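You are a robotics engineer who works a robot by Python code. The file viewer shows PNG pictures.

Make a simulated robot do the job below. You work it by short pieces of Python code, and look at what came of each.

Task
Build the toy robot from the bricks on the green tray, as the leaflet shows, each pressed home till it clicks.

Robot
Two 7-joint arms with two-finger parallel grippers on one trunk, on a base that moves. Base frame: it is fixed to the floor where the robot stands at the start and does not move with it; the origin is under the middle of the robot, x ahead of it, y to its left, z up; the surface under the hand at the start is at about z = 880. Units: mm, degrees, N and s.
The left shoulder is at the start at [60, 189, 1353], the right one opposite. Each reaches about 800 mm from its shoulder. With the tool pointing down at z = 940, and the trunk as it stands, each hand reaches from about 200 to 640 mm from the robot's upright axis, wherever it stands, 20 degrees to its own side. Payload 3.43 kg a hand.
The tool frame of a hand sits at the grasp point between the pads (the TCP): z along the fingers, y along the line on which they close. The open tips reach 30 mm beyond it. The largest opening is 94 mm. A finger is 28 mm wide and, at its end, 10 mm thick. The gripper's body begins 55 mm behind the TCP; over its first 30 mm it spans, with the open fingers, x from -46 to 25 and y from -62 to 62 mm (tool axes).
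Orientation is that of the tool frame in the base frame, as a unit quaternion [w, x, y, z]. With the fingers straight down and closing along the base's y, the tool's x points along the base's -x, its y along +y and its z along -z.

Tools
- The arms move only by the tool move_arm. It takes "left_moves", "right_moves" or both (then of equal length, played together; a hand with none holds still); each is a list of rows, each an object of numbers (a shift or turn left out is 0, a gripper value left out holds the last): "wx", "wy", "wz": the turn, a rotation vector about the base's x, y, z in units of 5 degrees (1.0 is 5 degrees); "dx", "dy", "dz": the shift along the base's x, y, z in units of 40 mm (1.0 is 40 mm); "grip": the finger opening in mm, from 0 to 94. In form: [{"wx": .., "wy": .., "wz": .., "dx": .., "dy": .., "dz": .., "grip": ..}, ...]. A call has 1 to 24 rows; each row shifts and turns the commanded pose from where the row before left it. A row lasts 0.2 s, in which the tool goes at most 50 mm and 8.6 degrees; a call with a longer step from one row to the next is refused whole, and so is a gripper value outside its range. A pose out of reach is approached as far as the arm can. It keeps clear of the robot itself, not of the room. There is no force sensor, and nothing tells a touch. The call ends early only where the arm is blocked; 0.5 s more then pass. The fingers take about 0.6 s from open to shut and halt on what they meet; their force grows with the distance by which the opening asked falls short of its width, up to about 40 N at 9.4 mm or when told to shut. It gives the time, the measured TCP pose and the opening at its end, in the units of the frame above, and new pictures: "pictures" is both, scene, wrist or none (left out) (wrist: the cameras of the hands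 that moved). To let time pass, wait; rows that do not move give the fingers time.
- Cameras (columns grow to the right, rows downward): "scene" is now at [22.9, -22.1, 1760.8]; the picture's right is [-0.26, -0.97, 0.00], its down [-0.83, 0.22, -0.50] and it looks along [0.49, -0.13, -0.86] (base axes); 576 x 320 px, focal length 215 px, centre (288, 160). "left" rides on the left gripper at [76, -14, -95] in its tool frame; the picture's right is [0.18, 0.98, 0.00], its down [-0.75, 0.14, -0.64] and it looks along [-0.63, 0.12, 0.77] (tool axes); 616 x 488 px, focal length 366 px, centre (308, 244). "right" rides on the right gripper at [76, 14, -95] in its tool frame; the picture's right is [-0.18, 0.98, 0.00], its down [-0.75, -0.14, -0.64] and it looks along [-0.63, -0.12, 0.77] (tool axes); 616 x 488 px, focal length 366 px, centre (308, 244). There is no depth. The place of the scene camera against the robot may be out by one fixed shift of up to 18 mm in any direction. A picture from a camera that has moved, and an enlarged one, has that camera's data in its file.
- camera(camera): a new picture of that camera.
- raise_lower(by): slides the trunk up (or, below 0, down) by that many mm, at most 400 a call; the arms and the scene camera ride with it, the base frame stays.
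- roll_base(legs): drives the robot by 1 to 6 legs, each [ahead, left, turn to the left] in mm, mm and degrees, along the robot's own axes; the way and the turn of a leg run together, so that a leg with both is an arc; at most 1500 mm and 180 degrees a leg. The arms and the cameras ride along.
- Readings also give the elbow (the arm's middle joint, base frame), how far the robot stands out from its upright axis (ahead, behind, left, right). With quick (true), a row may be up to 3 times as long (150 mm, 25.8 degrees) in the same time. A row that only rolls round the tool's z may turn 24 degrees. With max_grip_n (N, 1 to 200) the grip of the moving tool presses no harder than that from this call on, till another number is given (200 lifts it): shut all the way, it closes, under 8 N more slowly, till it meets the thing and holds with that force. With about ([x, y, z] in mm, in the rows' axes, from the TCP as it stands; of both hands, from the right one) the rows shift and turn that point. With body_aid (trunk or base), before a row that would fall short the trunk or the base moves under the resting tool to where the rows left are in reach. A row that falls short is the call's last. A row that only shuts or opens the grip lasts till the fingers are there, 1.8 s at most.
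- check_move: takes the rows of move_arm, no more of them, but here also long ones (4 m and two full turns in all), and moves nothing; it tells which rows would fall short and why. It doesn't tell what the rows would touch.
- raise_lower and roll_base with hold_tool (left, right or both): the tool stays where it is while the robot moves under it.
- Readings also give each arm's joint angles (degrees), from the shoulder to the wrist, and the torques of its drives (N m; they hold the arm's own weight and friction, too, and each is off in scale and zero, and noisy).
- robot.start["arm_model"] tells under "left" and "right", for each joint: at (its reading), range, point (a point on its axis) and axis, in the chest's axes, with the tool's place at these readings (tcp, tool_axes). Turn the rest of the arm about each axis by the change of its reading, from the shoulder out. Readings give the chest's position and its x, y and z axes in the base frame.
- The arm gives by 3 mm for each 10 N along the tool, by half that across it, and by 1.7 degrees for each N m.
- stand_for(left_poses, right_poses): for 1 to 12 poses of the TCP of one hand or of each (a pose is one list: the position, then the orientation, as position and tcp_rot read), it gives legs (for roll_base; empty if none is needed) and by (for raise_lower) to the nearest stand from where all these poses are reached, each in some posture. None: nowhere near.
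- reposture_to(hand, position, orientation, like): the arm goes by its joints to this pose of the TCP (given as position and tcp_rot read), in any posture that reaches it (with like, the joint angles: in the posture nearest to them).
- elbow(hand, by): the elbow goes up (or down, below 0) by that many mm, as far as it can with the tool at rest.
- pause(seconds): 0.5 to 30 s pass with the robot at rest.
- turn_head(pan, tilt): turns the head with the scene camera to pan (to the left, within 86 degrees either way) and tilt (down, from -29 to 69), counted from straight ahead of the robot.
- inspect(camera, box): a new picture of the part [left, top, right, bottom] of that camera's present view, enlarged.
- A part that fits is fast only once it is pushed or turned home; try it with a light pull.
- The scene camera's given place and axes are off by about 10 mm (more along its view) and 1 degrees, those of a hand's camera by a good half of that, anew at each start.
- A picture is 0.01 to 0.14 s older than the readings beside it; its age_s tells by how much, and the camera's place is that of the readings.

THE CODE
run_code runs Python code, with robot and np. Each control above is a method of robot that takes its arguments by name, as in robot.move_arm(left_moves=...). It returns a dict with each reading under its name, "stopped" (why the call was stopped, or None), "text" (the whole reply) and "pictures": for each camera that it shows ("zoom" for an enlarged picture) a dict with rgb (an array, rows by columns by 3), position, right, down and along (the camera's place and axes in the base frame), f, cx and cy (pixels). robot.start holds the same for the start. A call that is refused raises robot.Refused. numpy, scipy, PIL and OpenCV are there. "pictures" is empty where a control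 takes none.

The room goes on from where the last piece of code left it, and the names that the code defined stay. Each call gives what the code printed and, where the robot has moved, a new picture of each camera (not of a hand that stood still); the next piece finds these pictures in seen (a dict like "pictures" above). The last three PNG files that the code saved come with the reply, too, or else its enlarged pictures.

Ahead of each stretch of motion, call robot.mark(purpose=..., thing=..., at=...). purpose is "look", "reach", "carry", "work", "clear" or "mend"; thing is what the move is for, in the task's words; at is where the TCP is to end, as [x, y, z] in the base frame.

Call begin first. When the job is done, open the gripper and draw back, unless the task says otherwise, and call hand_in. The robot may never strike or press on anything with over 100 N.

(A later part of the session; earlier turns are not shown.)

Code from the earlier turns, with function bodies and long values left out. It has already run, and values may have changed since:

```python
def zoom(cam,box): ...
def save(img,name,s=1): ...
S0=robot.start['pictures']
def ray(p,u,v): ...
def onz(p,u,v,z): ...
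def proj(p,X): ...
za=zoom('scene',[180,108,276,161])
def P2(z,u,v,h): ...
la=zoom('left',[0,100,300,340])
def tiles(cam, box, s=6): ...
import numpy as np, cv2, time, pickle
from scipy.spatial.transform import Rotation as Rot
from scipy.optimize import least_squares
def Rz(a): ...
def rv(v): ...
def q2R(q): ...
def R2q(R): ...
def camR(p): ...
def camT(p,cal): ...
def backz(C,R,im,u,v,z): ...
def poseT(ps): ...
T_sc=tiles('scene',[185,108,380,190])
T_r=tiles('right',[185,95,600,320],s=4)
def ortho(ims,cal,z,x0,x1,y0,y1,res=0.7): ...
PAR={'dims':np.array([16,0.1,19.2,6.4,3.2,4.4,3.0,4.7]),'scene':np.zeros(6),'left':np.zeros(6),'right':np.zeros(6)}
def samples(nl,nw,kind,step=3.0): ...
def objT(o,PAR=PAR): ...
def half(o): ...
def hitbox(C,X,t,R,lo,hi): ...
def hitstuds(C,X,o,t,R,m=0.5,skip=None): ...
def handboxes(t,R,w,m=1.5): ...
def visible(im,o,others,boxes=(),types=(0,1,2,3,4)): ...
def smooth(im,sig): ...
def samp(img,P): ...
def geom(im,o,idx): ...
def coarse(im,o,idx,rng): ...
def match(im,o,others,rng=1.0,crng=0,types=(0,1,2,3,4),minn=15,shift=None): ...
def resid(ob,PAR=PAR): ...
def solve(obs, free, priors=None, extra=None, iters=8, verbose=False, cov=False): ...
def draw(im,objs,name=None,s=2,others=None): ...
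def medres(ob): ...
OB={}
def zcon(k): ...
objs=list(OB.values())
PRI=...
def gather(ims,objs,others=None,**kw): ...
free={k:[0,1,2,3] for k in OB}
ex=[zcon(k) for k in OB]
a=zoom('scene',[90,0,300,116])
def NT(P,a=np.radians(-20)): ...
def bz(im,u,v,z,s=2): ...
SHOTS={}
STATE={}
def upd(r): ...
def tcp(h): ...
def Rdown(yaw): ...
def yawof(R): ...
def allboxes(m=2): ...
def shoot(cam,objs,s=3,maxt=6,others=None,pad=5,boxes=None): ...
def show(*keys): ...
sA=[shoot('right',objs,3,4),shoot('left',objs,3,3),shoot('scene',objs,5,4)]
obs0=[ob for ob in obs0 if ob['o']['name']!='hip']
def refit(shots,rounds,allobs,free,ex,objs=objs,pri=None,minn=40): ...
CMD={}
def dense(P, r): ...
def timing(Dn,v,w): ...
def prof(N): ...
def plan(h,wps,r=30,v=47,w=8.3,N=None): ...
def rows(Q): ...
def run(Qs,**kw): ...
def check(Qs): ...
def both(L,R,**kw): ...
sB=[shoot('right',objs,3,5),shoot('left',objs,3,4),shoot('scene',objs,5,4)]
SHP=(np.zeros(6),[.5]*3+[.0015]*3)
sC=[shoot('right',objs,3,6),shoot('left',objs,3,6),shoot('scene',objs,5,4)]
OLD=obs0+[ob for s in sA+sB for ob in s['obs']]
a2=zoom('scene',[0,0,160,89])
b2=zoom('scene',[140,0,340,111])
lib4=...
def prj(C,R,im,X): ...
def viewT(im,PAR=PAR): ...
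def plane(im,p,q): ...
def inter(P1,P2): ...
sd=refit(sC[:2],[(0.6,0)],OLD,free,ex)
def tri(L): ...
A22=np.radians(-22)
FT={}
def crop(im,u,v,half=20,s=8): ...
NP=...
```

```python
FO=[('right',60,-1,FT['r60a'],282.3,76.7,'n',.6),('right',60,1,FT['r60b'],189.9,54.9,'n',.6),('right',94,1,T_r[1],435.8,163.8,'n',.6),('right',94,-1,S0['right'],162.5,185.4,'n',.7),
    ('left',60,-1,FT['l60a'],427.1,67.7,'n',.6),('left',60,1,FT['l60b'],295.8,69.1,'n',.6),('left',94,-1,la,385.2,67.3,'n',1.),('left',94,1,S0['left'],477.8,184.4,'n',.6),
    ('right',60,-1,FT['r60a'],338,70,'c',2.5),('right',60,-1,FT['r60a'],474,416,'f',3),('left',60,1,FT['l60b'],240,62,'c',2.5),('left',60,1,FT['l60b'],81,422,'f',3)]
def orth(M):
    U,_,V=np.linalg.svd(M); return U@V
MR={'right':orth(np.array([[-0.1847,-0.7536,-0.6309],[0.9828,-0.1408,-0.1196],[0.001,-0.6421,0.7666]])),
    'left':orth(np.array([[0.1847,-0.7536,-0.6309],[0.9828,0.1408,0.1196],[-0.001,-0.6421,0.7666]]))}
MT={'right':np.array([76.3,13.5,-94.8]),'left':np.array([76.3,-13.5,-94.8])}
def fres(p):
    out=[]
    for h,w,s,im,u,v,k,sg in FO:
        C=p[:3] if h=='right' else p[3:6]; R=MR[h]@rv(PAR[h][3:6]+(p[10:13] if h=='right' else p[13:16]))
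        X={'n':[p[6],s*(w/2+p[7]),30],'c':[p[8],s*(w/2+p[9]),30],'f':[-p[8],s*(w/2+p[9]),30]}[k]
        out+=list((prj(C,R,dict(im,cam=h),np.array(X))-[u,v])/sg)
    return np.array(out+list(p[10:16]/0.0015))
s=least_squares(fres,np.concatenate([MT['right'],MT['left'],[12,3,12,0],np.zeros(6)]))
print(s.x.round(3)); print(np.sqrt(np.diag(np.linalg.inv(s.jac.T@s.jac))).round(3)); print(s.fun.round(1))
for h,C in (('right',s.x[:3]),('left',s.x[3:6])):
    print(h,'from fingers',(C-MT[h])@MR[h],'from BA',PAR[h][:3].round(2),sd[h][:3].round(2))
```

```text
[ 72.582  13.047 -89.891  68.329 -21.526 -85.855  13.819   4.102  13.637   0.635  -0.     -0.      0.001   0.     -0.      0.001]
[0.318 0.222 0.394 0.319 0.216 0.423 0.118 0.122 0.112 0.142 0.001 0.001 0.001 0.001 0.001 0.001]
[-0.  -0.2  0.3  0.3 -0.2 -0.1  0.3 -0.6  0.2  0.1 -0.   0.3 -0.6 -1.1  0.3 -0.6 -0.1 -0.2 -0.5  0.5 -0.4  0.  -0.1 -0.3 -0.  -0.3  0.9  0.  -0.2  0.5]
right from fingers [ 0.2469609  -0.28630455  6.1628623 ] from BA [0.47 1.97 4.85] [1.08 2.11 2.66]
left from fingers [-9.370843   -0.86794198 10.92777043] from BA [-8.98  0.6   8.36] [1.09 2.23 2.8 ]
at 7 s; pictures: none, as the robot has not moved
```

```python
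FING={'right':s.x[:3].copy(),'left':s.x[3:6].copy()}
for h in ('right','left'):
    PRI[h]=(np.concatenate([(FING[h]-MT[h])@MR[h],np.zeros(5)]),[.5,.5,.5,.01,.01,.01,1,1])
sd=refit(sC[:2],[(0.6,0)],OLD,free,ex)
for k in ('scene','left','right','tray','dims'): print(k,PAR[k].round(4),sd[k].round(4))
def toolT(sh):
    # true tool pose of a shot
    h=sh['cam']; C,Rc=viewT(sh['full']); R=Rc@(MR[h]@rv(PAR[h][3:6])).T
    return C-R@(MT[h]+MR[h]@PAR[h][:3]),R
for sh in sC[:2]:
    t,R=toolT(sh); print(sh['cam'],t.round(2),round(yawof(R),2),np.degrees(R[:2,2]).round(2),tcp(sh['cam'])[0])
for k in OB: print(k,PAR[k][:2].round(1),'n,t',NT(PAR[k],A22)[:2],'yaw',round((np.degrees(PAR[k][3])+90)%180-90,1),sd[k][:2].round(2))
def mapimg(name,grips=()):
    S=1.4; img=np.full((620,1400,3),235,np.uint8)
    def px(P):
        P=np.atleast_2d(P); n=P[:,0]*np.cos(A22)+P[:,1]*np.sin(A22); t=-P[:,0]*np.sin(A22)+P[:,1]*np.cos(A22)
        return np.stack([(540-t)*S,(830-n)*S],1).astype(np.int32)
    for o in OB.values():
        t,R=objT(o); hh=half(o); c=np.array([[sx*hh[0],sy*hh[1],0] for sx,sy in ((1,1),(1,-1),(-1,-1),(-1,1))])@R.T+t
        cv2.polylines(img,[px(c)],True,(0,0,0),1,cv2.LINE_AA); p=px(t)[0]; cv2.putText(img,o['name'],(int(p[0])-22,int(p[1])+4),0,.4,(0,0,200),1)
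    for L in RIM: cv2.polylines(img,[px(np.array(L))],False,(150,90,0),2)
    for (x,y,yaw,w) in grips:
        R=Rz(np.radians(yaw))
        for s_ in (-1,1):
            c=np.array([[sx*14,s_*(w/2+d),0] for sx,d in ((1,0),(1,11),(-1,11),(-1,0))])@R.T+[x,y,0]
            cv2.polylines(img,[px(c)],True,(255,0,0),1,cv2.LINE_AA)
        cv2.line(img,tuple(int(q) for q in px(np.array([x,y,0]))[0]),tuple(int(q) for q in px(np.array([x,y,0])+R@[-40,0,0])[0]),(0,160,0),1)
    save(img,name)
zt=PAR['tray'][0]
RIM=[[bz(T_sc[0],400,30,zt)*0+bz(za,300,20,zt),bz(T_sc[1],0,88,zt),bz(T_sc[1],1150,185,zt)],[bz(za,300,20,zt),bz(za,65,630,zt)],[bz(T_sc[4],0,240,zt+15),bz(T_sc[4],1100,352,zt+15)]]
mapimg('a.png')
```

```text
s6 right [('redC', 0.07), ('plateB', 0.04), ('base', 0.09), ('yellow', 0.06), ('plateC', 0.12), ('tealC', 0.05), ('hip', 0.05), ('legA', 0.03), ('base', 0.07)] [-0.002  -0.609   0.4964 -0.0001  0.0003 -0.0004]
s7 left [('tealB', 0.06), ('plateA', 0.06), ('white', 0.04), ('orangeA', 0.03), ('neck', 0.04), ('base', 0.06), ('white', 0.05), ('redB', 0.09), ('redA', 0.06), ('redB', 0.11)] [-0.3164 -0.0839 -0.1031  0.0011 -0.0005 -0.0006]
scene [ -8.2185   0.0876 -12.71    -0.0114   0.0106   0.0195   0.       0.    ] [0.7049 0.6023 0.5585 0.0011 0.0012 0.0014]
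left [-9.3395 -0.9558 10.6558  0.0101 -0.0017 -0.005   0.      0.    ] [0.4015 0.4253 0.4157 0.001  0.0011 0.0013]
right [ 0.3125 -0.0198  6.6269  0.0112  0.012   0.0062  0.      0.    ] [0.3859 0.401  0.3988 0.0008 0.0011 0.0012]
tray [887.4066   0.       0.    ] [0.4204]
dims [16.      0.2875 18.7782  5.9679  5.9997  4.2465  2.9129  4.5608] [0.0073 0.023  0.0384 0.0486 0.0154 0.0053 0.0119]
right [ 442.5  -277.6  1048.79] -28.7 [-0.15  0.29] [ 443.7 -277.2 1048.8]
left [ 580.94   20.91 1049.36] -13.53 [-0.17  0.2 ] [ 580.1   20.9 1049.5]
tealA [837.5 152.4] n,t [719. 455.] yaw -65.7 [0.55 0.7 ]
tealB [795.5  82.5] n,t [707. 374.] yaw 68.9 [0.48 0.65]
plateA [793.1  -9.9] n,t [739. 288.] yaw 47.8 [0.44 0.65]
footA [730.  -76.3] n,t [705. 203.] yaw -9.2 [0.42 0.6 ]
redA [686.6 234.5] n,t [549. 475.] yaw -56.7 [0.58 0.57]
white [654.8  10.1] n,t [603. 255.] yaw -82.8 [0.43 0.53]
redB [554.5   7.6] n,t [511. 215.] yaw -75.4 [0.42 0.46]
orangeA [ 627.1 -115. ] n,t [624. 128.] yaw -49.9 [0.4  0.51]
legA [ 581.8 -199.3] n,t [614.  33.] yaw -68.9 [0.4  0.48]
neck [ 676.6 -228.1] n,t [713.  42.] yaw -22.1 [0.42 0.55]
footB [ 589.1 -276.6] n,t [650. -36.] yaw -28.1 [0.43 0.49]
redC [ 618.1 -373.6] n,t [ 713. -115.] yaw -59.9 [0.49 0.51]
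orangeB [ 632.1 -455.8] n,t [ 757. -186.] yaw 73.0 [0.55 0.52]
plateB [ 557.  -410.1] n,t [ 670. -172.] yaw -23.2 [0.51 0.47]
beam [ 532.  -469.1] n,t [ 669. -236.] yaw -25.1 [0.55 0.46]
legB [ 590.3 -547.7] n,t [ 753. -287.] yaw 50.9 [0.63 0.5 ]
tealC [ 424.7 -440.7] n,t [ 559. -250.] yaw 70.7 [0.53 0.41]
yellow [ 466.4 -320.3] n,t [ 552. -122.] yaw 50.8 [0.45 0.42]
plateC [ 380.1 -320.2] n,t [ 472. -155.] yaw 89.5 [0.45 0.4 ]
base [ 488.1 -165.5] n,t [515.  29.] yaw 68.8 [0.4  0.43]
hip [ 480.9 -570.5] n,t [ 660. -349.] yaw 54.9 [0.64 0.44]
at 7 s; pictures: a.png
```

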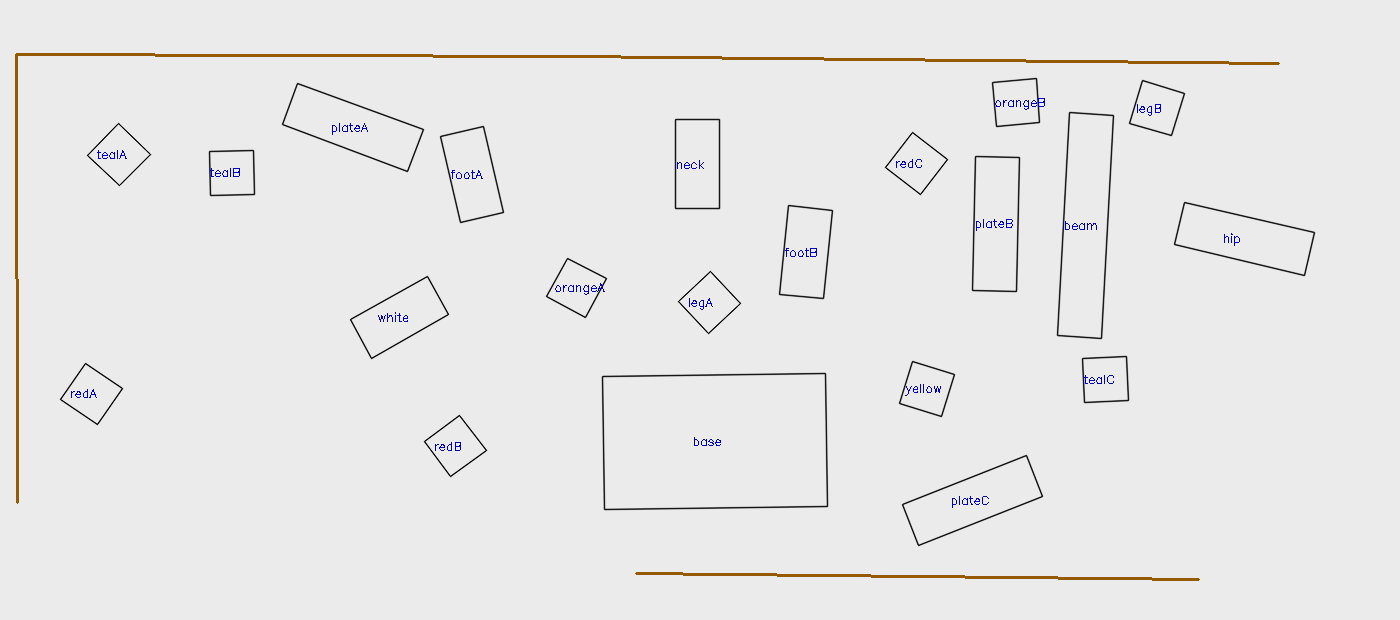

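```python
for sh in sC[:2]:
    h=sh['cam']; t,R=toolT(sh); CMD[h]=np.array([*((t*2+tcp(h)[0])/3),yawof(R),60.])
CMD['left'][3]=8-21.65; CMD['right'][3]=-7-21.65
ZT=PAR['tray'][0]
def byaw(k,near):
    a=np.degrees(PAR[k][3]); per=90 if OB[k]['nl']==2 else 180
    return near+(a-near+per/2)%per-per/2
gA=[*PAR['footA'][:2],ZT+72,byaw('footA',-10),44]; gB=[*PAR['footB'][:2],ZT+72,byaw('footB',-28),44]
mapimg('a.png',[(gA[0],gA[1],gA[3],44),(gB[0],gB[1],gB[3],44)])
Q=both([[670,-38,980,gA[3],46],gA],[[540,-277,985,gB[3],46],gB],r=50)
print(check(Q),len(Q['left']))
robot.mark(purpose='reach',thing='dark grey 2x4 bricks (feet)',at=[float(v) for v in gA[:3]])
r=run(Q); show(); print(CMD)
print(NT(STATE['left_elbow'],A22),NT(STATE['right_elbow'],A22))
```

```text
every row is in reach 7
left [729.3 -75.2 961.3] yaw -8.72 tilt [-0.22  0.13] w 44.0 j [-4.3, 48.9, 15.0, 80.3, 0.1, 35.9, 17.0] elbow [561.9, 7.3, 1367.1]
right [ 588.  -275.5  960.9] yaw -28.13 tilt [0.08 0.33] w 43.5 j [-14.4, 40.3, 21.5, 90.0, 0.6, 28.0, 20.4] elbow [427.3, -254.3, 1386.9]
t 9.0 base [184.0, -25.0, -21.6] chest [188.1, -25.3, 1222.6]
{'left': array([729.95813128, -76.25391615, 959.40661302,  -9.15681336,  44.        ]), 'right': array([ 589.09291351, -276.60508286,  959.40661302,  -28.12861636,   44.        ])}
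[ 518.  217. 1367.] [ 491.  -76. 1387.]
at 9 s; pictures: scene, right, left, a.png
```

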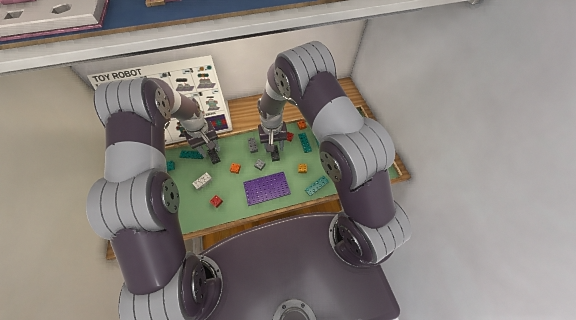

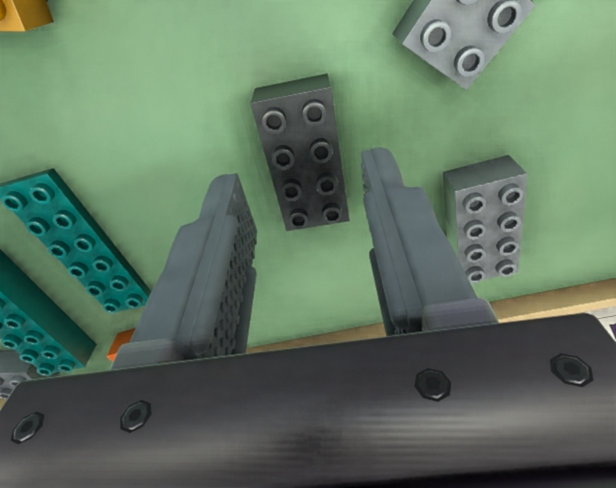

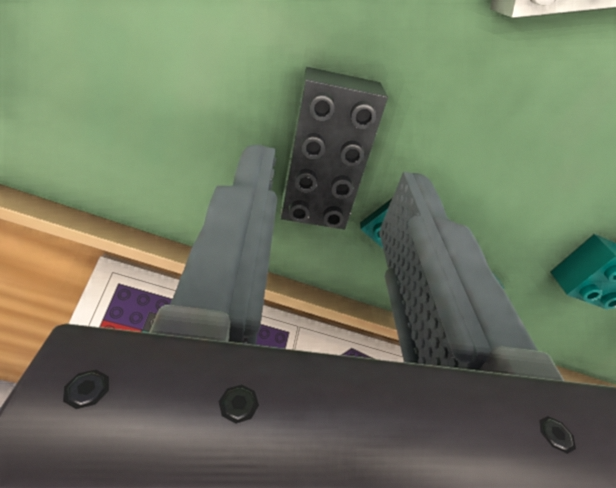

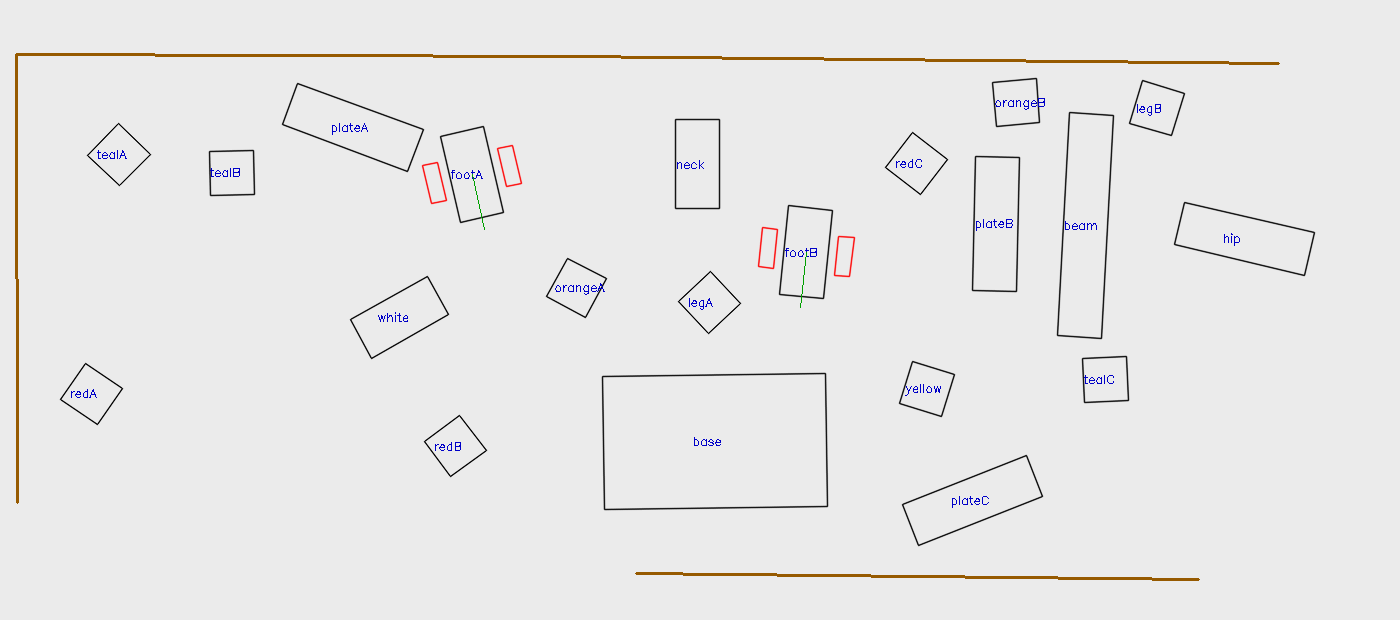

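```python
sD=[shoot('right',objs,2,3),shoot('left',objs,2,3)]
for k in [s_['key'] for s_ in sD]: free[k]=range(6); PRI[k]=SHP
OLD=obs0+[ob for s_ in sA+sB+sC for ob in s_['obs']]
sd=refit(sD,[(1.2,4),(0.8,0),(0.6,0)],OLD,free,ex)
for k in ('left','right','tray','dims'): print(k,PAR[k].round(4),sd[k].round(4))
for sh,k in zip(sD,('footB','footA')):
    t,R=toolT(sh); h=sh['cam']; print(h,t.round(2),round(yawof(R),2),np.degrees(R[:2,2]).round(2),'cmd',CMD[h].round(2),'brick',PAR[k][:3].round(2),np.degrees(PAR[k][3]).round(2))
draw(sD[0]['ims'][0],objs,'a.png'); draw(sD[1]['ims'][0],objs,'b.png')
```

```text
s9 right [('footB', 0.03), ('plateB', 0.04), ('beam', 0.05), ('legA', 0.06), ('neck', 0.03), ('footB', 0.04), ('neck', 0.04), ('footB', 0.03)] [-0.6662 -0.3133  0.7381 -0.0005  0.0004  0.0004]
s10 left [('footA', 0.04), ('tealB', 0.05), ('footA', 0.04)] [ 0.2761  0.7894  0.4074 -0.      0.      0.0006]
left [-9.2505 -0.736  10.8219  0.0103 -0.0022 -0.0045  0.      0.    ] [0.3848 0.4059 0.3982 0.0009 0.0009 0.0011]
right [ 0.0389 -0.0521  6.6095  0.0113  0.0116  0.0066  0.      0.    ] [0.3694 0.3787 0.38   0.0007 0.0009 0.001 ]
tray [887.1599   0.       0.    ] [0.4042]
dims [16.      0.2893 18.7936  5.9857  6.024   4.245   2.9174  4.5698] [0.0067 0.0212 0.0337 0.0474 0.0142 0.0047 0.0109]
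right [ 587.22 -275.92  960.24] -28.21 [0.08 0.34] cmd [ 589.09 -276.61  959.41  -28.13   44.  ] brick [ 589.09 -276.97  887.16] 151.86
left [729.07 -76.47 960.7 ] -8.85 [-0.22 -0.03] cmd [729.96 -76.25 959.41  -9.16  44.  ] brick [730.06 -76.71 887.16] 170.87
at 9 s; pictures: a.png, b.png
```

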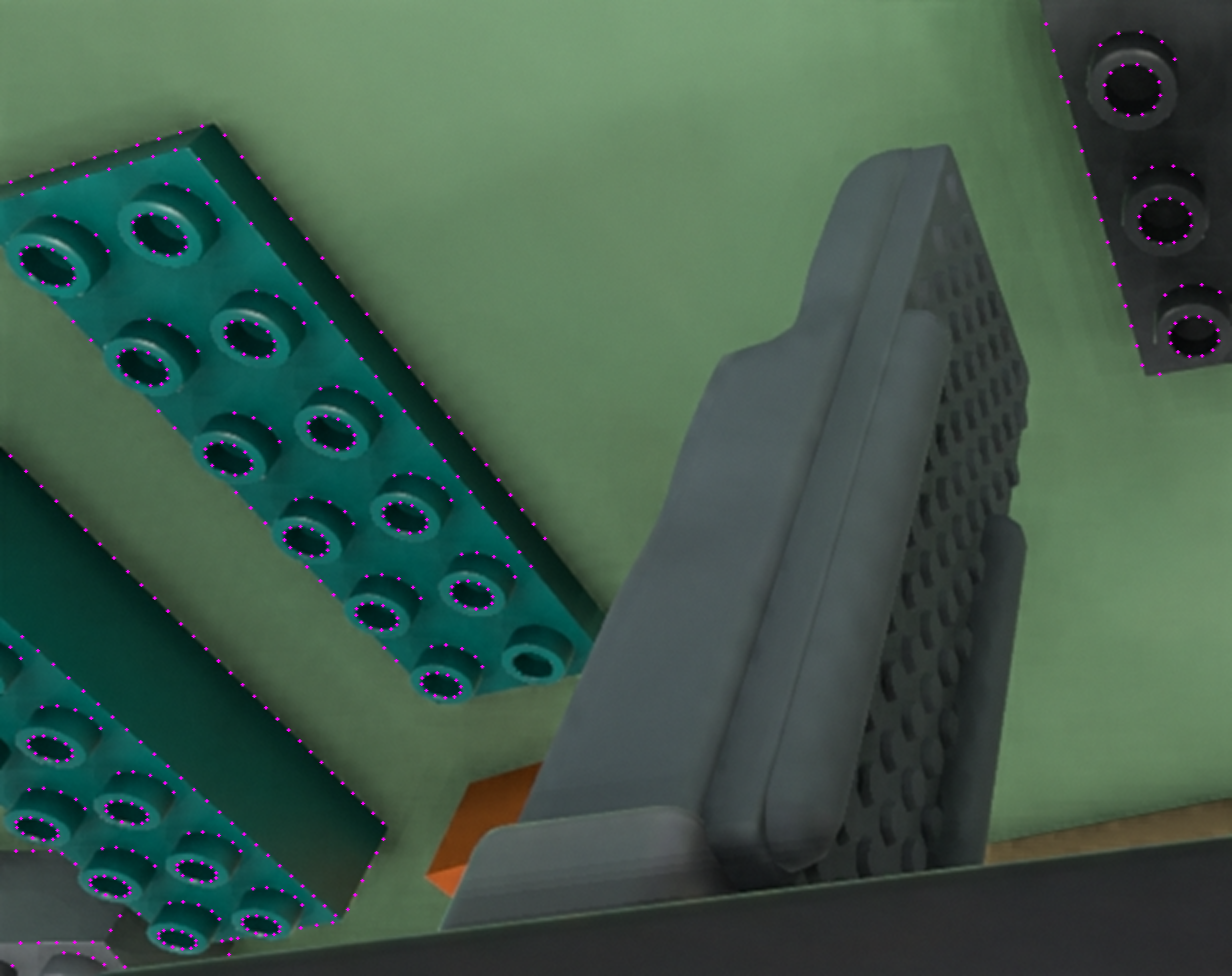

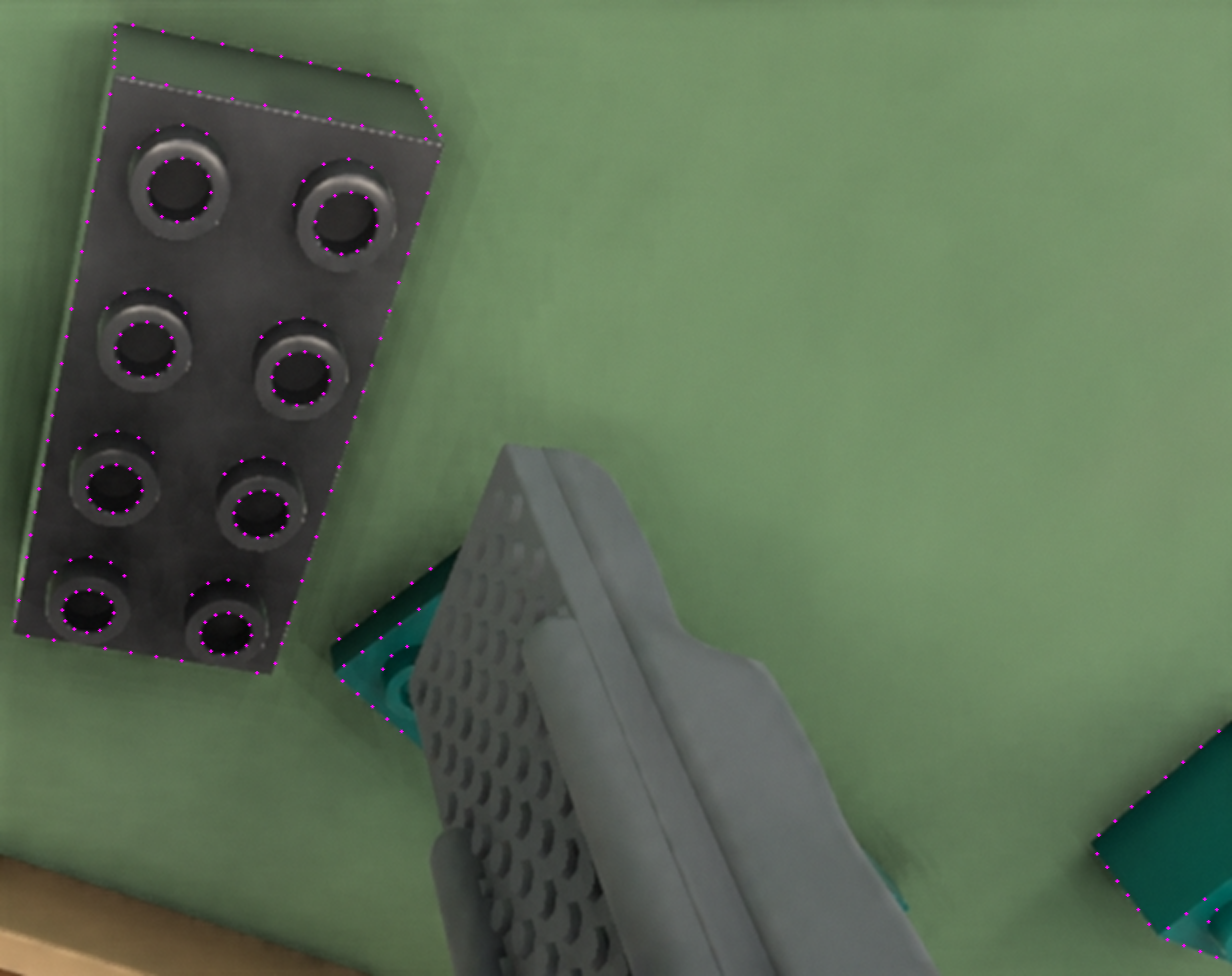

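```python
OFF={}
def setoff(sh):
    h=sh['cam']; t,R=toolT(sh); OFF[h]=np.array([*t,yawof(R)])-CMD[h][:4]; OFF[h][3]=(OFF[h][3]+180)%360-180
    return OFF[h]
for sh in sD: print(setoff(sh).round(2))
ZT=PAR['tray'][0]
def aim(h,x,y,z,yaw,g=None): 
    return list(np.array([x,y,z,yaw])-OFF[h])+[g]
gl=aim('left',*PAR['footA'][:2],ZT+36.5,byaw('footA',-10),44); gr=aim('right',*PAR['footB'][:2],ZT+36.5,byaw('footB',-28),44)
Q=both([gl],[gr],v=25)
robot.mark(purpose='reach',thing='dark grey 2x4 bricks (feet)',at=[float(v) for v in gl[:3]])
Q={h:np.vstack([q,[*q[-1][:4],0]]) for h,q in Q.items()}
print(len(Q['left']))
r=run(Q); show()
```

```text
[-1.87  0.69  0.83 -0.08]
[-0.89 -0.21  1.3   0.31]
5
left [730.2 -74.6 923.5] yaw -9.29 tilt [-0.09  0.35] w 30.4 j [-4.4, 53.9, 16.0, 77.3, -0.7, 32.9, 17.3] elbow [570.2, 1.4, 1340.3]
right [ 589.2 -276.5  923.9] yaw -28.13 tilt [0.08 0.33] w 30.1 j [-14.3, 45.7, 22.6, 86.7, 0.7, 24.9, 20.2] elbow [440.8, -257.4, 1359.0]
t 10.7 base [184.0, -25.0, -21.6] chest [188.3, -25.3, 1222.6]
at 11 s; pictures: scene, right, left
```

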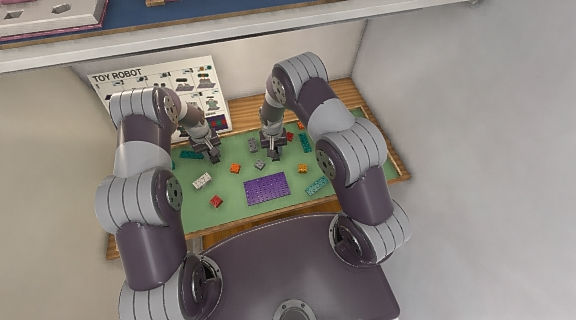

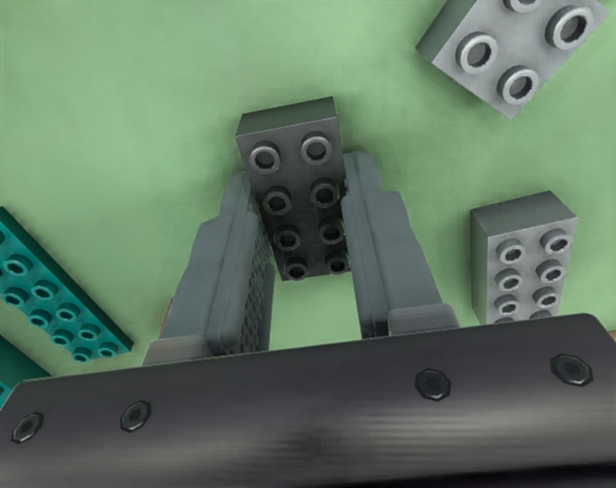

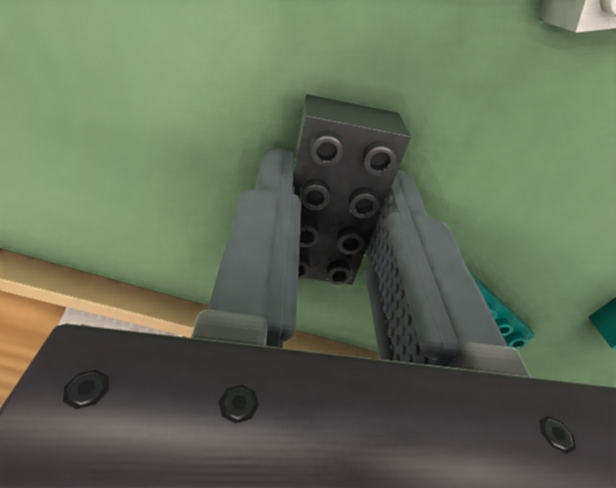

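```python
lib5 = r'''
HELD={}   # hand -> dict(name, t, R) in tool frame
PLACED=[]
def T2pose(t,R):
    yaw=np.arctan2(R[1,0]-R[0,1],R[0,0]+R[1,1]); e=Rot.from_matrix(R@Rz(-yaw)).as_rotvec()
    return np.array([*t,yaw+e[2],e[0],e[1]])
def camtool(h,im):
    C,Rc=camT(im,PAR[h]); R=Rc@(MR[h]@rv(PAR[h][3:6])).T
    return C-R@(MT[h]+MR[h]@PAR[h][:3]),R
def grab(h,k):
    t,R=tcp(h); t=CMD[h][:3]+OFF[h][:3]; R=Rdown(CMD[h][3]+OFF[h][3])
    tb,Rb=objT(OB[k]); HELD[h]=dict(name=k,t=(tb-t)@R,R=R.T@Rb)
def setheld(h,t,R):
    H=HELD[h]; PAR[H['name']][:]=T2pose(t+R@H['t'],R@H['R'])
def fitshot(sh,use,frees,pri,rounds=((1.2,3),(0.7,0),(0.45,0)),others=None,minn=25):
    for rg,cr in rounds:
        sh['obs']=[ob for ob in gather(sh['ims'],use,others=others or objs,rng=rg,crng=cr,minn=minn)]
        sd=solve(sh['obs'],frees,pri,iters=8,cov=True)
    return sd
def meas(h,use=None,s=3,maxt=5,basefree=False,quiet=False,crng=3):
    # one look of a hand camera: true tool pose, and the held brick's seat in the hand
    f=robot.camera(camera=h); upd(f)
    for g in HELD:
        if g==h: setheld(g,*camtool(h,f['pictures'][h]))
        else: setheld(g,*tcp(g))
    oh=[HELD[g]['name'] for g in HELD if g!=h]
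    use=[OB[k] for k in (use or OB) if k not in oh]
    if h in HELD and OB[HELD[h]['name']] not in use: use.append(OB[HELD[h]['name']])
    t,R=camtool(h,f['pictures'][h]); g='left' if h=='right' else 'right'
    bx=handboxes(t,R,STATE[h+'_width']+(1.5 if h in HELD else 0),m=1.0)+handboxes(*tcp(g),STATE[g+'_width'],m=5)
    sh=shoot(h,use,s,maxt,others=objs,boxes=bx); key=sh['key']
    fr={key:range(6)}; pri={key:(np.zeros(6),[.7]*3+[.0012]*3)}
    if h in HELD:
        k=HELD[h]['name']; fr[k]=range(6); pri[k]=(PAR[k].copy(),[3,3,3,.03,.02,.02])
    if basefree:
        fr['base']=range(6); pri['base']=(np.array([*PAR['base'][:2],ZT,PAR['base'][3],0,0]),basefree)
    sh['sd']=fitshot(sh,use,fr,pri,rounds=((1.2,crng),(0.7,0),(0.45,0)))
    t,R=toolT(sh); setoff(sh)
    if not quiet:
        print(h,key,'tool',t.round(2),'yaw %.2f'%yawof(R),'tilt',np.degrees(R[:2,2]).round(2),'off',OFF[h].round(2),'w',STATE[h+'_width'])
        print('  res',[(ob['o']['name'],len(ob['m']),round(medres(ob),2)) for ob in sh['obs']],'shot',PAR[key][:3].round(2),np.degrees(PAR[key][3:]).round(2))
    if h in HELD:
        tb,Rb=objT(OB[k]); HELD[h].update(t=(tb-t)@R,R=R.T@Rb); sh['held']=(tb,Rb)
        if not quiet: print('  in hand',HELD[h]['t'].round(2),'tilt in hand',np.degrees(HELD[h]['R'][:2,2]).round(2),'world',tb.round(2),'tilt',np.degrees(Rb[:2,2]).round(2),'sd',sh['sd'][k][:3].round(2))
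    if basefree and not quiet: print('  base',PAR['base'][:3].round(2),np.degrees(PAR['base'][3:]).round(2))
    return sh
def slotT(sl):
    t,R=poseT(PAR['base']); return t+R@np.array(sl[:3],float), R@Rz(sl[3])
def slotaim(h,sl,dz,near,dloc=(0,0)):
    # commanded pose that puts the held brick dz above its seat
    H=HELD[h]; ts,Rs=slotT(sl); k=H['name']; per=90 if OB[k]['nl']==2 else 180
    ts=ts+poseT(PAR['base'])[1]@np.array([dloc[0],dloc[1],0])
    ys=np.degrees(np.arctan2(Rs[1,0],Rs[0,0]))
    R0=Rdown(near)@H['R']; yb=np.degrees(np.arctan2(R0[1,0]-R0[0,1],R0[0,0]+R0[1,1]))
    yaw=near+(ys-yb+per/2)%per-per/2
    p=ts+[0,0,dz]-Rdown(yaw)@H['t']
    return aim(h,*p,yaw)
def sloterr(h,sl):
    k=HELD[h]['name']; tb,Rb=objT(OB[k]); ts,Rs=slotT(sl); Rm=poseT(PAR['base'])[1]; per=90 if OB[k]['nl']==2 else 180
    E=Rs.T@Rb; dy=(np.degrees(np.arctan2(E[1,0]-E[0,1],E[0,0]+E[1,1]))+per/2)%per-per/2
    e=(tb-ts)@Rm; tl=np.degrees((Rm.T@Rb)[:2,2])
    print('  slot error (model axes)',e.round(2),'yaw %.2f'%dy,'tilt',tl.round(2))
    return e,dy,tl
def nt(n,t):
    a=np.radians(-22); return [n*np.cos(a)-t*np.sin(a),n*np.sin(a)+t*np.cos(a)]
'''
open('/workdir/lib5.py','w').write(lib5); exec(lib5)
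grab('left','footA'); grab('right','footB')
m1=meas('right',s=2,maxt=3); m2=meas('left',s=2,maxt=3)
HB,HP,H0,HS=19.2,6.4,6.4,4.4
SL={'footB':[-32,0,H0,np.pi/2],'footA':[32,0,H0,np.pi/2]}
g=slotaim('right',SL['footB'],HS+4,-21); print(g)
cr,cl=CMD['right'],CMD['left']
Q=both([[cl[0],cl[1],cl[2]+42],[*nt(590,215),975,-21]],[[cr[0],cr[1],cr[2]+45],[g[0],g[1],cr[2]+45,g[3]],g],r=22,v=40)
print(check(Q),len(Q['left']))
robot.mark(purpose='carry',thing='dark grey 2x4 brick (right foot)',at=[float(v) for v in g[:3]])
r=run(Q); show()
m=meas('right',s=2.5,maxt=5); sloterr('right',SL['footB'])
draw(m['ims'][0],objs,'a.png')
```

```text
right s11 tool [ 589.23 -276.95  923.37] yaw -28.19 tilt [0.03 0.34] off [-1.73  0.71  0.55 -0.13] w 30.1
  res [('neck', 175, 0.05), ('footB', 155, 0.04), ('footB', 87, 0.04), ('plateB', 220, 0.04), ('legA', 85, 0.05), ('neck', 52, 0.05), ('footB', 59, 0.04)] shot [ 0.29  0.63 -0.78] [ 0.03  0.07 -0.05]
  in hand [ 0.09 -0.48 36.08] tilt in hand [0.13 0.45] world [ 588.95 -277.12  887.3 ] tilt [0.06 0.11] sd [0.09 0.08 0.11]
left s12 tool [730.66 -76.32 923.07] yaw -9.43 tilt [-0.06  0.4 ] off [-0.29  0.18  0.71  0.01] w 30.4
  res [('footA', 167, 0.04)] shot [-0.02  0.01 -0.05] [0. 0. 0.]
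  in hand [-0.31 -0.06 35.48] tilt in hand [0.05 0.28] world [730.92 -76.18 887.59] tilt [ 0.06 -0.12] sd [0.7  0.71 0.7 ]
[np.float64(478.55213411150584), np.float64(-195.92365197799865), np.float64(937.4877451306372), np.float64(-21.220275909404137), None]
every row is in reach 8
left [626.6 -18.8 976.2] yaw -20.98 tilt [-0.16  0.38] w 30.4 j [-3.6, 28.9, 25.9, 106.0, -0.8, 19.5, 5.1] elbow [515.8, 31.8, 1426.0]
right [ 475.9 -194.7  937. ] yaw -21.20 tilt [-0.34  0.06] w 30.1 j [-26.9, 28.6, 33.6, 109.6, 1.0, 8.3, 25.4] elbow [405.4, -200.6, 1405.7]
t 12.8 base [184.0, -25.0, -21.6] chest [187.1, -24.8, 1222.6]
right s13 tool [ 475.33 -195.19  937.41] yaw -21.23 tilt [-0.25  0.22] off [-3.22  0.73 -0.08 -0.01] w 30.1
  res [('base', 395, 0.04), ('footB', 114, 0.05), ('base', 205, 0.13), ('yellow', 133, 0.03), ('base', 371, 0.06), ('footB', 123, 0.04), ('base', 99, 0.03)] shot [1.11 0.86 0.75] [ 0.04 -0.03 -0.07]
  in hand [ 0.2  -0.4  35.94] tilt in hand [0.03 0.24] world [ 474.84 -195.35  901.47] tilt [0.31 0.02] sd [0.08 0.09 0.11]
  slot error (model axes) [-0.36  1.71  7.91] yaw 0.07 tilt [ 0.13 -0.28]
at 13 s; pictures: scene, right, left, a.png
```

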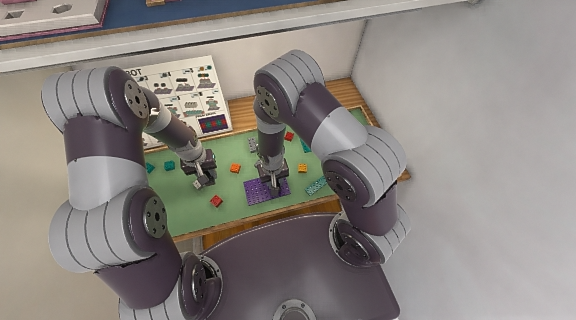

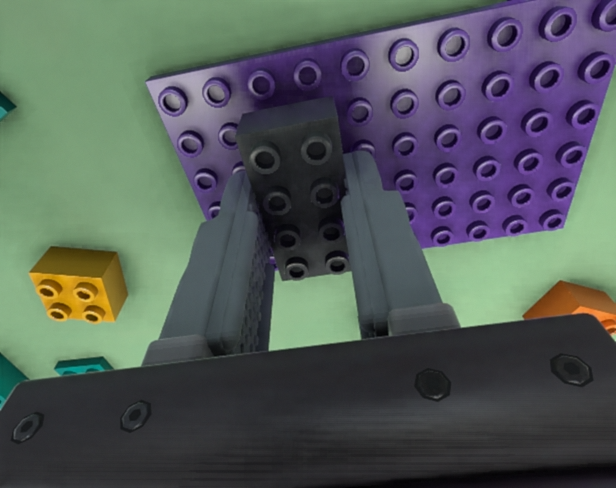

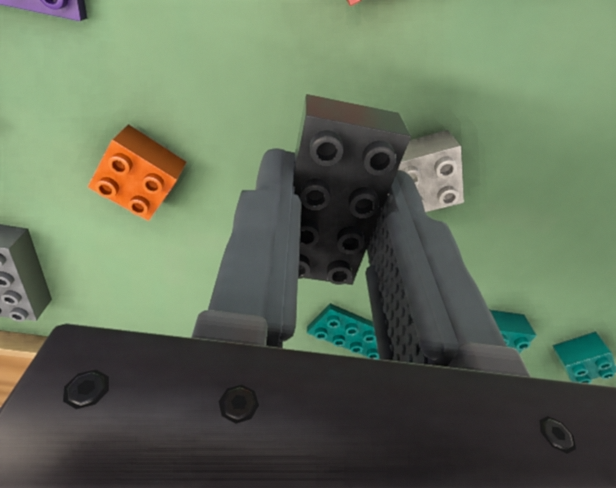

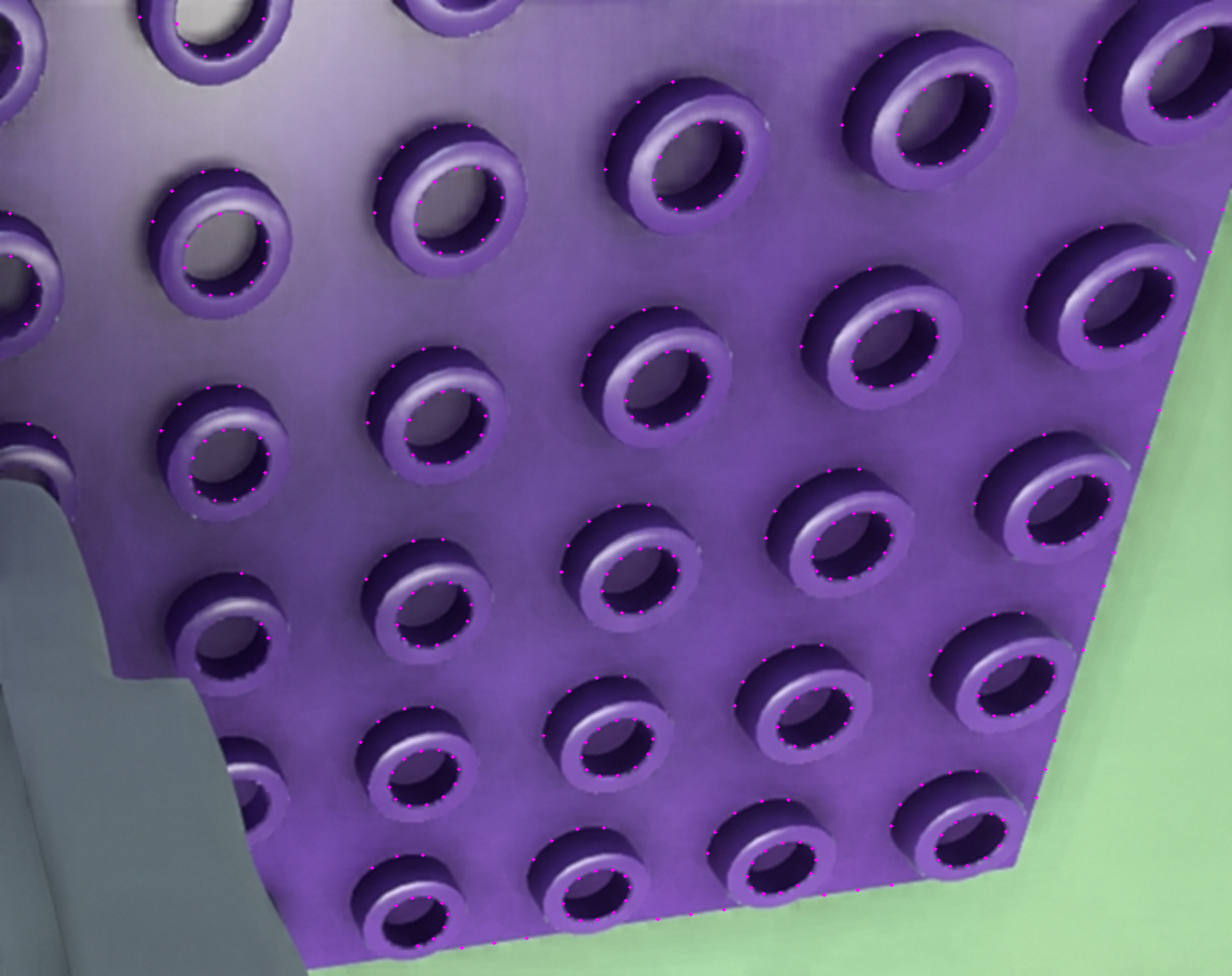

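```python
g1=slotaim('right',SL['footB'],HS+1.6,-21); g2=slotaim('right',SL['footB'],0,-21)
c=CMD['right']
Q={'right':np.array([c,[*g1[:4],0],[*g1[:2],g1[2]-1.5,g1[3],0],[*g1[:2],g1[2]-3.7,g1[3],0],[*g2[:4],0]])}
robot.mark(purpose='work',thing='dark grey 2x4 brick (right foot)',at=[float(v) for v in g2[:3]])
tq0=STATE['right_joint torques']
r=run(Q); print(tq0,STATE['right_joint torques'])
m=meas('right',s=2.5,maxt=5,basefree=[2,2,.1,.02,.0005,.0005]); sloterr('right',SL['footB'])
z=zoom('right',[220,70,374,192]); save(z['rgb'],'a.png',2)
```

```text
[0.71, -7.98, -5.72, -1.36, -0.06, 0.03, -0.03] [0.65, -5.68, -3.88, -1.06, -0.07, -0.23, -0.03]
right s14 tool [ 478.79 -194.8   933.92] yaw -21.13 tilt [-0.14  0.15] off [-1.33  1.27  4.35  0.16] w 30.1
  res [('base', 373, 0.04), ('footB', 111, 0.04), ('base', 220, 0.13), ('plateB', 38, 0.05), ('yellow', 133, 0.04), ('base', 354, 0.06), ('footB', 121, 0.04), ('base', 102, 0.03)] shot [-1.18  0.05 -0.41] [ 0.01  0.   -0.05]
  in hand [ 0.21 -0.36 35.92] tilt in hand [0.02 0.13] world [ 478.38 -194.96  898.  ] tilt [ 0.17 -0.02] sd [0.13 0.15 0.14]
  base [ 488.23 -165.61  887.11] [68.76  0.   -0.01]
  slot error (model axes) [ 1.07 -1.46  4.49] yaw 0.15 tilt [ 0.05 -0.17]
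at 14 s; pictures: scene, right, a.png
```

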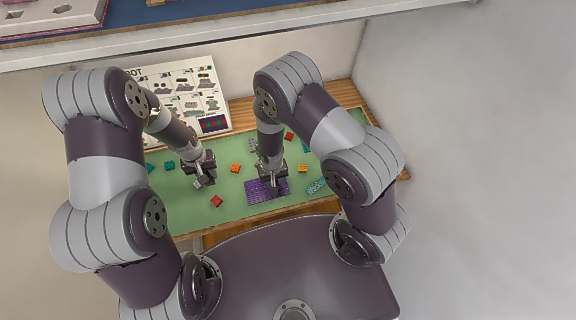

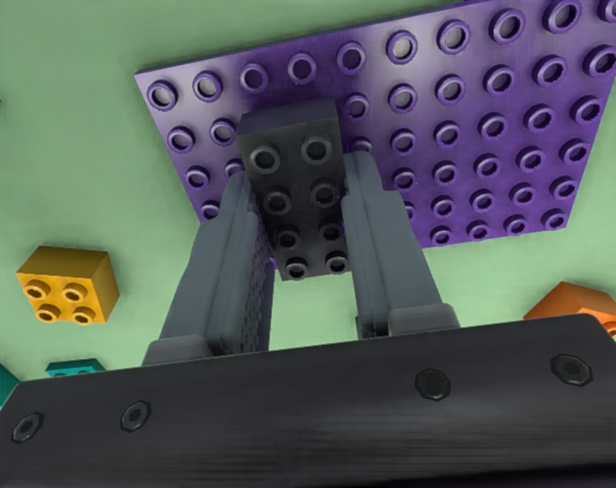

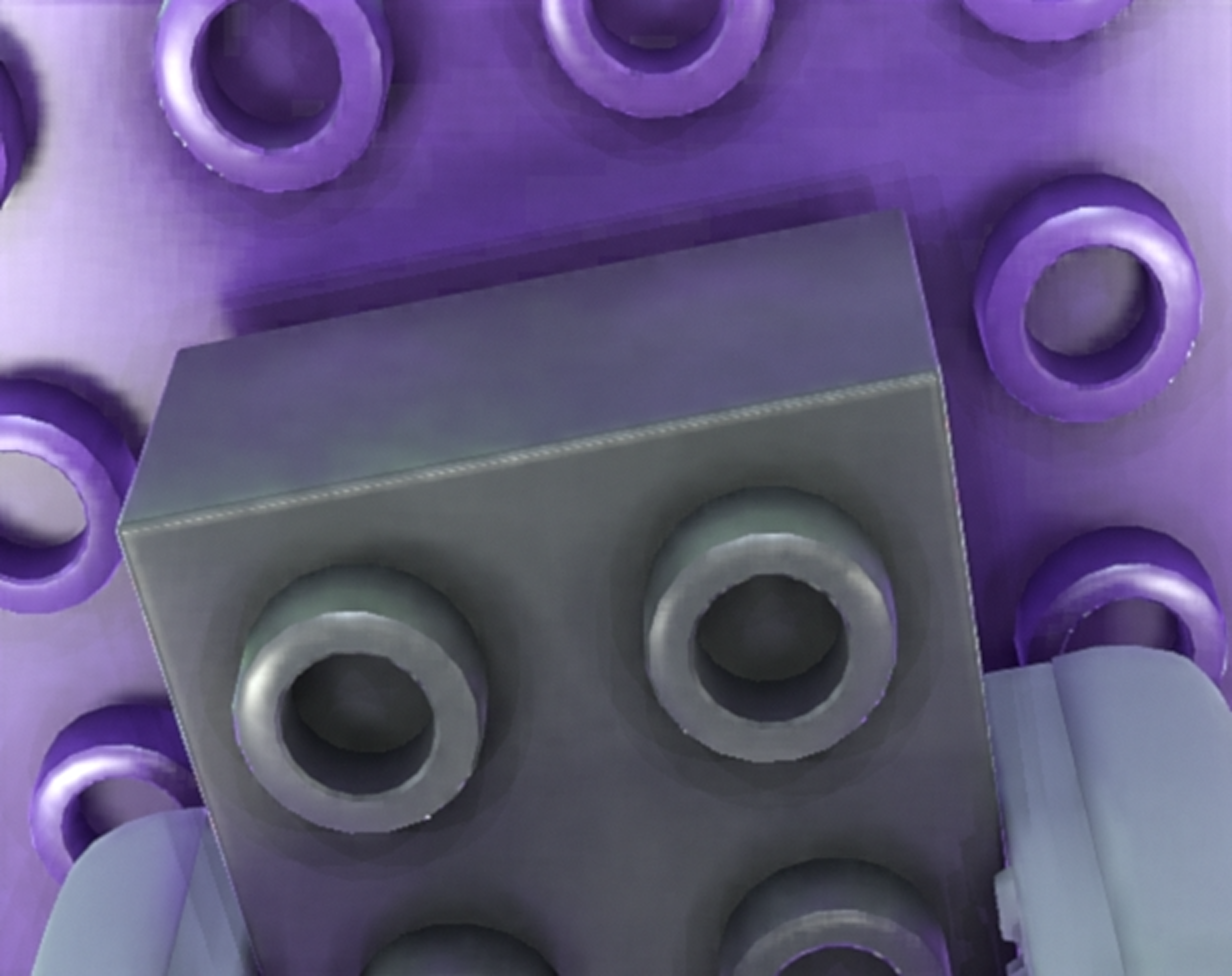

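```python
c=CMD['right'].copy(); e,dy,tl=sloterr('right',SL['footB']); Rm=poseT(PAR['base'])[1]
d=-Rm@np.array([e[0],e[1],0])
Q={'right':np.array([c,c+[0,0,3.3,0,0],c+[d[0],d[1],3.3,-dy,0]])}
robot.mark(purpose='work',thing='dark grey 2x4 brick (right foot)',at=[float(v) for v in Q['right'][-1][:3]])
r=run(Q); print(STATE['right_joint torques'],STATE['right_joint angles'],STATE['time'],STATE['right_position'])
BF=[2,2,.1,.02,.0005,.0005]
m=meas('right',s=2.5,maxt=4,basefree=BF); sloterr('right',SL['footB'])
```

```text
slot error (model axes) [ 1.07 -1.46  4.49] yaw 0.15 tilt [ 0.05 -0.17]
[0.2, -7.92, -5.18, -0.99, -0.11, 0.01, -0.05] [-26.8, 29.4, 33.7, 109.0, 0.7, 8.1, 26.0] 14.6 [477.3, -195.6, 934.6]
right s15 tool [ 476.92 -195.31  933.5 ] yaw -21.54 tilt [-0.28  0.16] off [-1.45  1.23  0.62 -0.09] w 30.1
  res [('base', 376, 0.04), ('footB', 114, 0.04), ('base', 204, 0.13), ('yellow', 133, 0.04), ('base', 347, 0.06)] shot [-0.13 -0.42 -0.16] [-0.04  0.01 -0.02]
  in hand [ 0.23 -0.25 35.85] tilt in hand [0.03 0.02] world [ 476.44 -195.35  897.65] tilt [ 0.26 -0.13] sd [0.17 0.23 0.24]
  base [ 488.21 -165.82  887.14] [68.69  0.01 -0.01]
  slot error (model axes) [0.22 0.23 4.11] yaw -0.07 tilt [-0.02 -0.29]
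at 15 s; pictures: scene, 135_zoom.png, 136_zoom.png, 137_zoom.png
```

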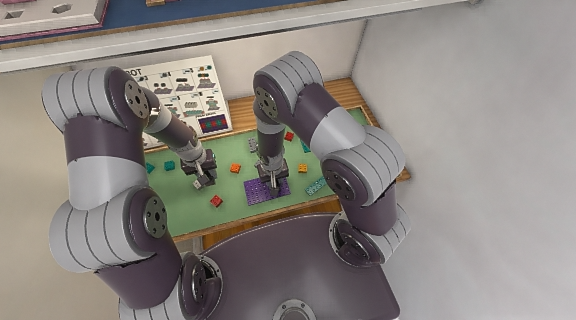

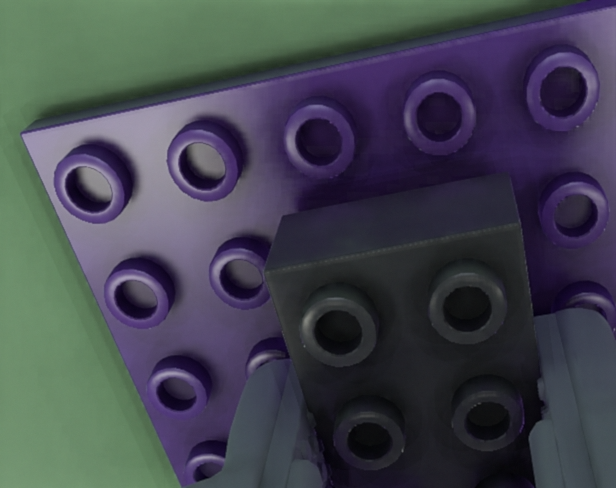

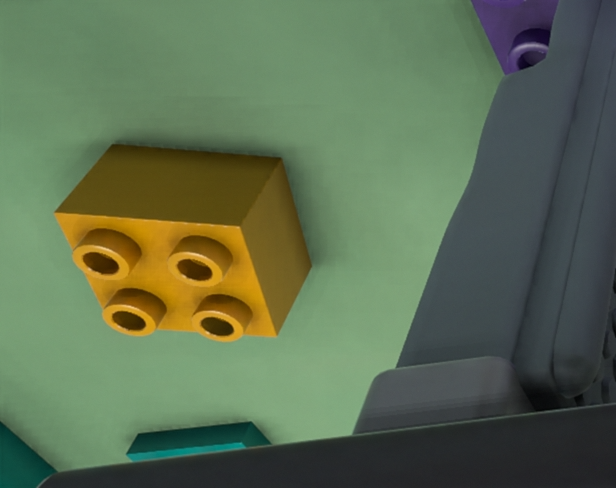

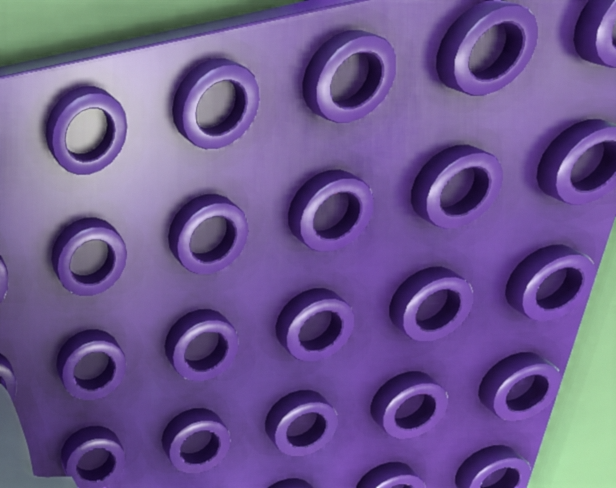

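```python
def dzs(h,zs,**kw):
    c=CMD[h].copy(); Q=[c]+[c+[0,0,z,0,0] for z in zs]
    return run({h:np.array(Q)},**kw)
robot.mark(purpose='work',thing='dark grey 2x4 brick (right foot)',at=[float(v) for v in CMD['right'][:3]-[0,0,4]])
r=dzs('right',[-2.5,-5.5,-8]); print(STATE['right_joint torques'],STATE['time'],STATE['right_position'])
m=meas('right',s=2.5,maxt=4,basefree=BF); sloterr('right',SL['footB'])
z=zoom('right',[220,70,374,192]); save(z['rgb'],'a.png',1)
```

```text
[0.28, -3.74, -2.26, -0.51, -0.07, -0.39, -0.01] 15.6 [477.1, -194.2, 932.0]
right s16 tool [ 476.87 -195.18  932.47] yaw -21.49 tilt [-0.12  0.06] off [-1.51  1.36  7.6  -0.04] w 30.1
  res [('base', 377, 0.04), ('footB', 109, 0.05), ('base', 204, 0.12), ('yellow', 133, 0.04), ('base', 346, 0.06)] shot [ 0.81 -0.27  0.55] [0.   0.01 0.01]
  in hand [ 0.2  -0.31 35.92] tilt in hand [0.03 0.07] world [ 476.49 -195.36  896.55] tilt [0.12 0.01] sd [0.17 0.23 0.24]
  base [ 488.27 -165.78  887.11] [68.62  0.01 -0.01]
  slot error (model axes) [0.16 0.19 3.05] yaw -0.02 tilt [ 0.06 -0.11]
at 16 s; pictures: scene, a.png
```

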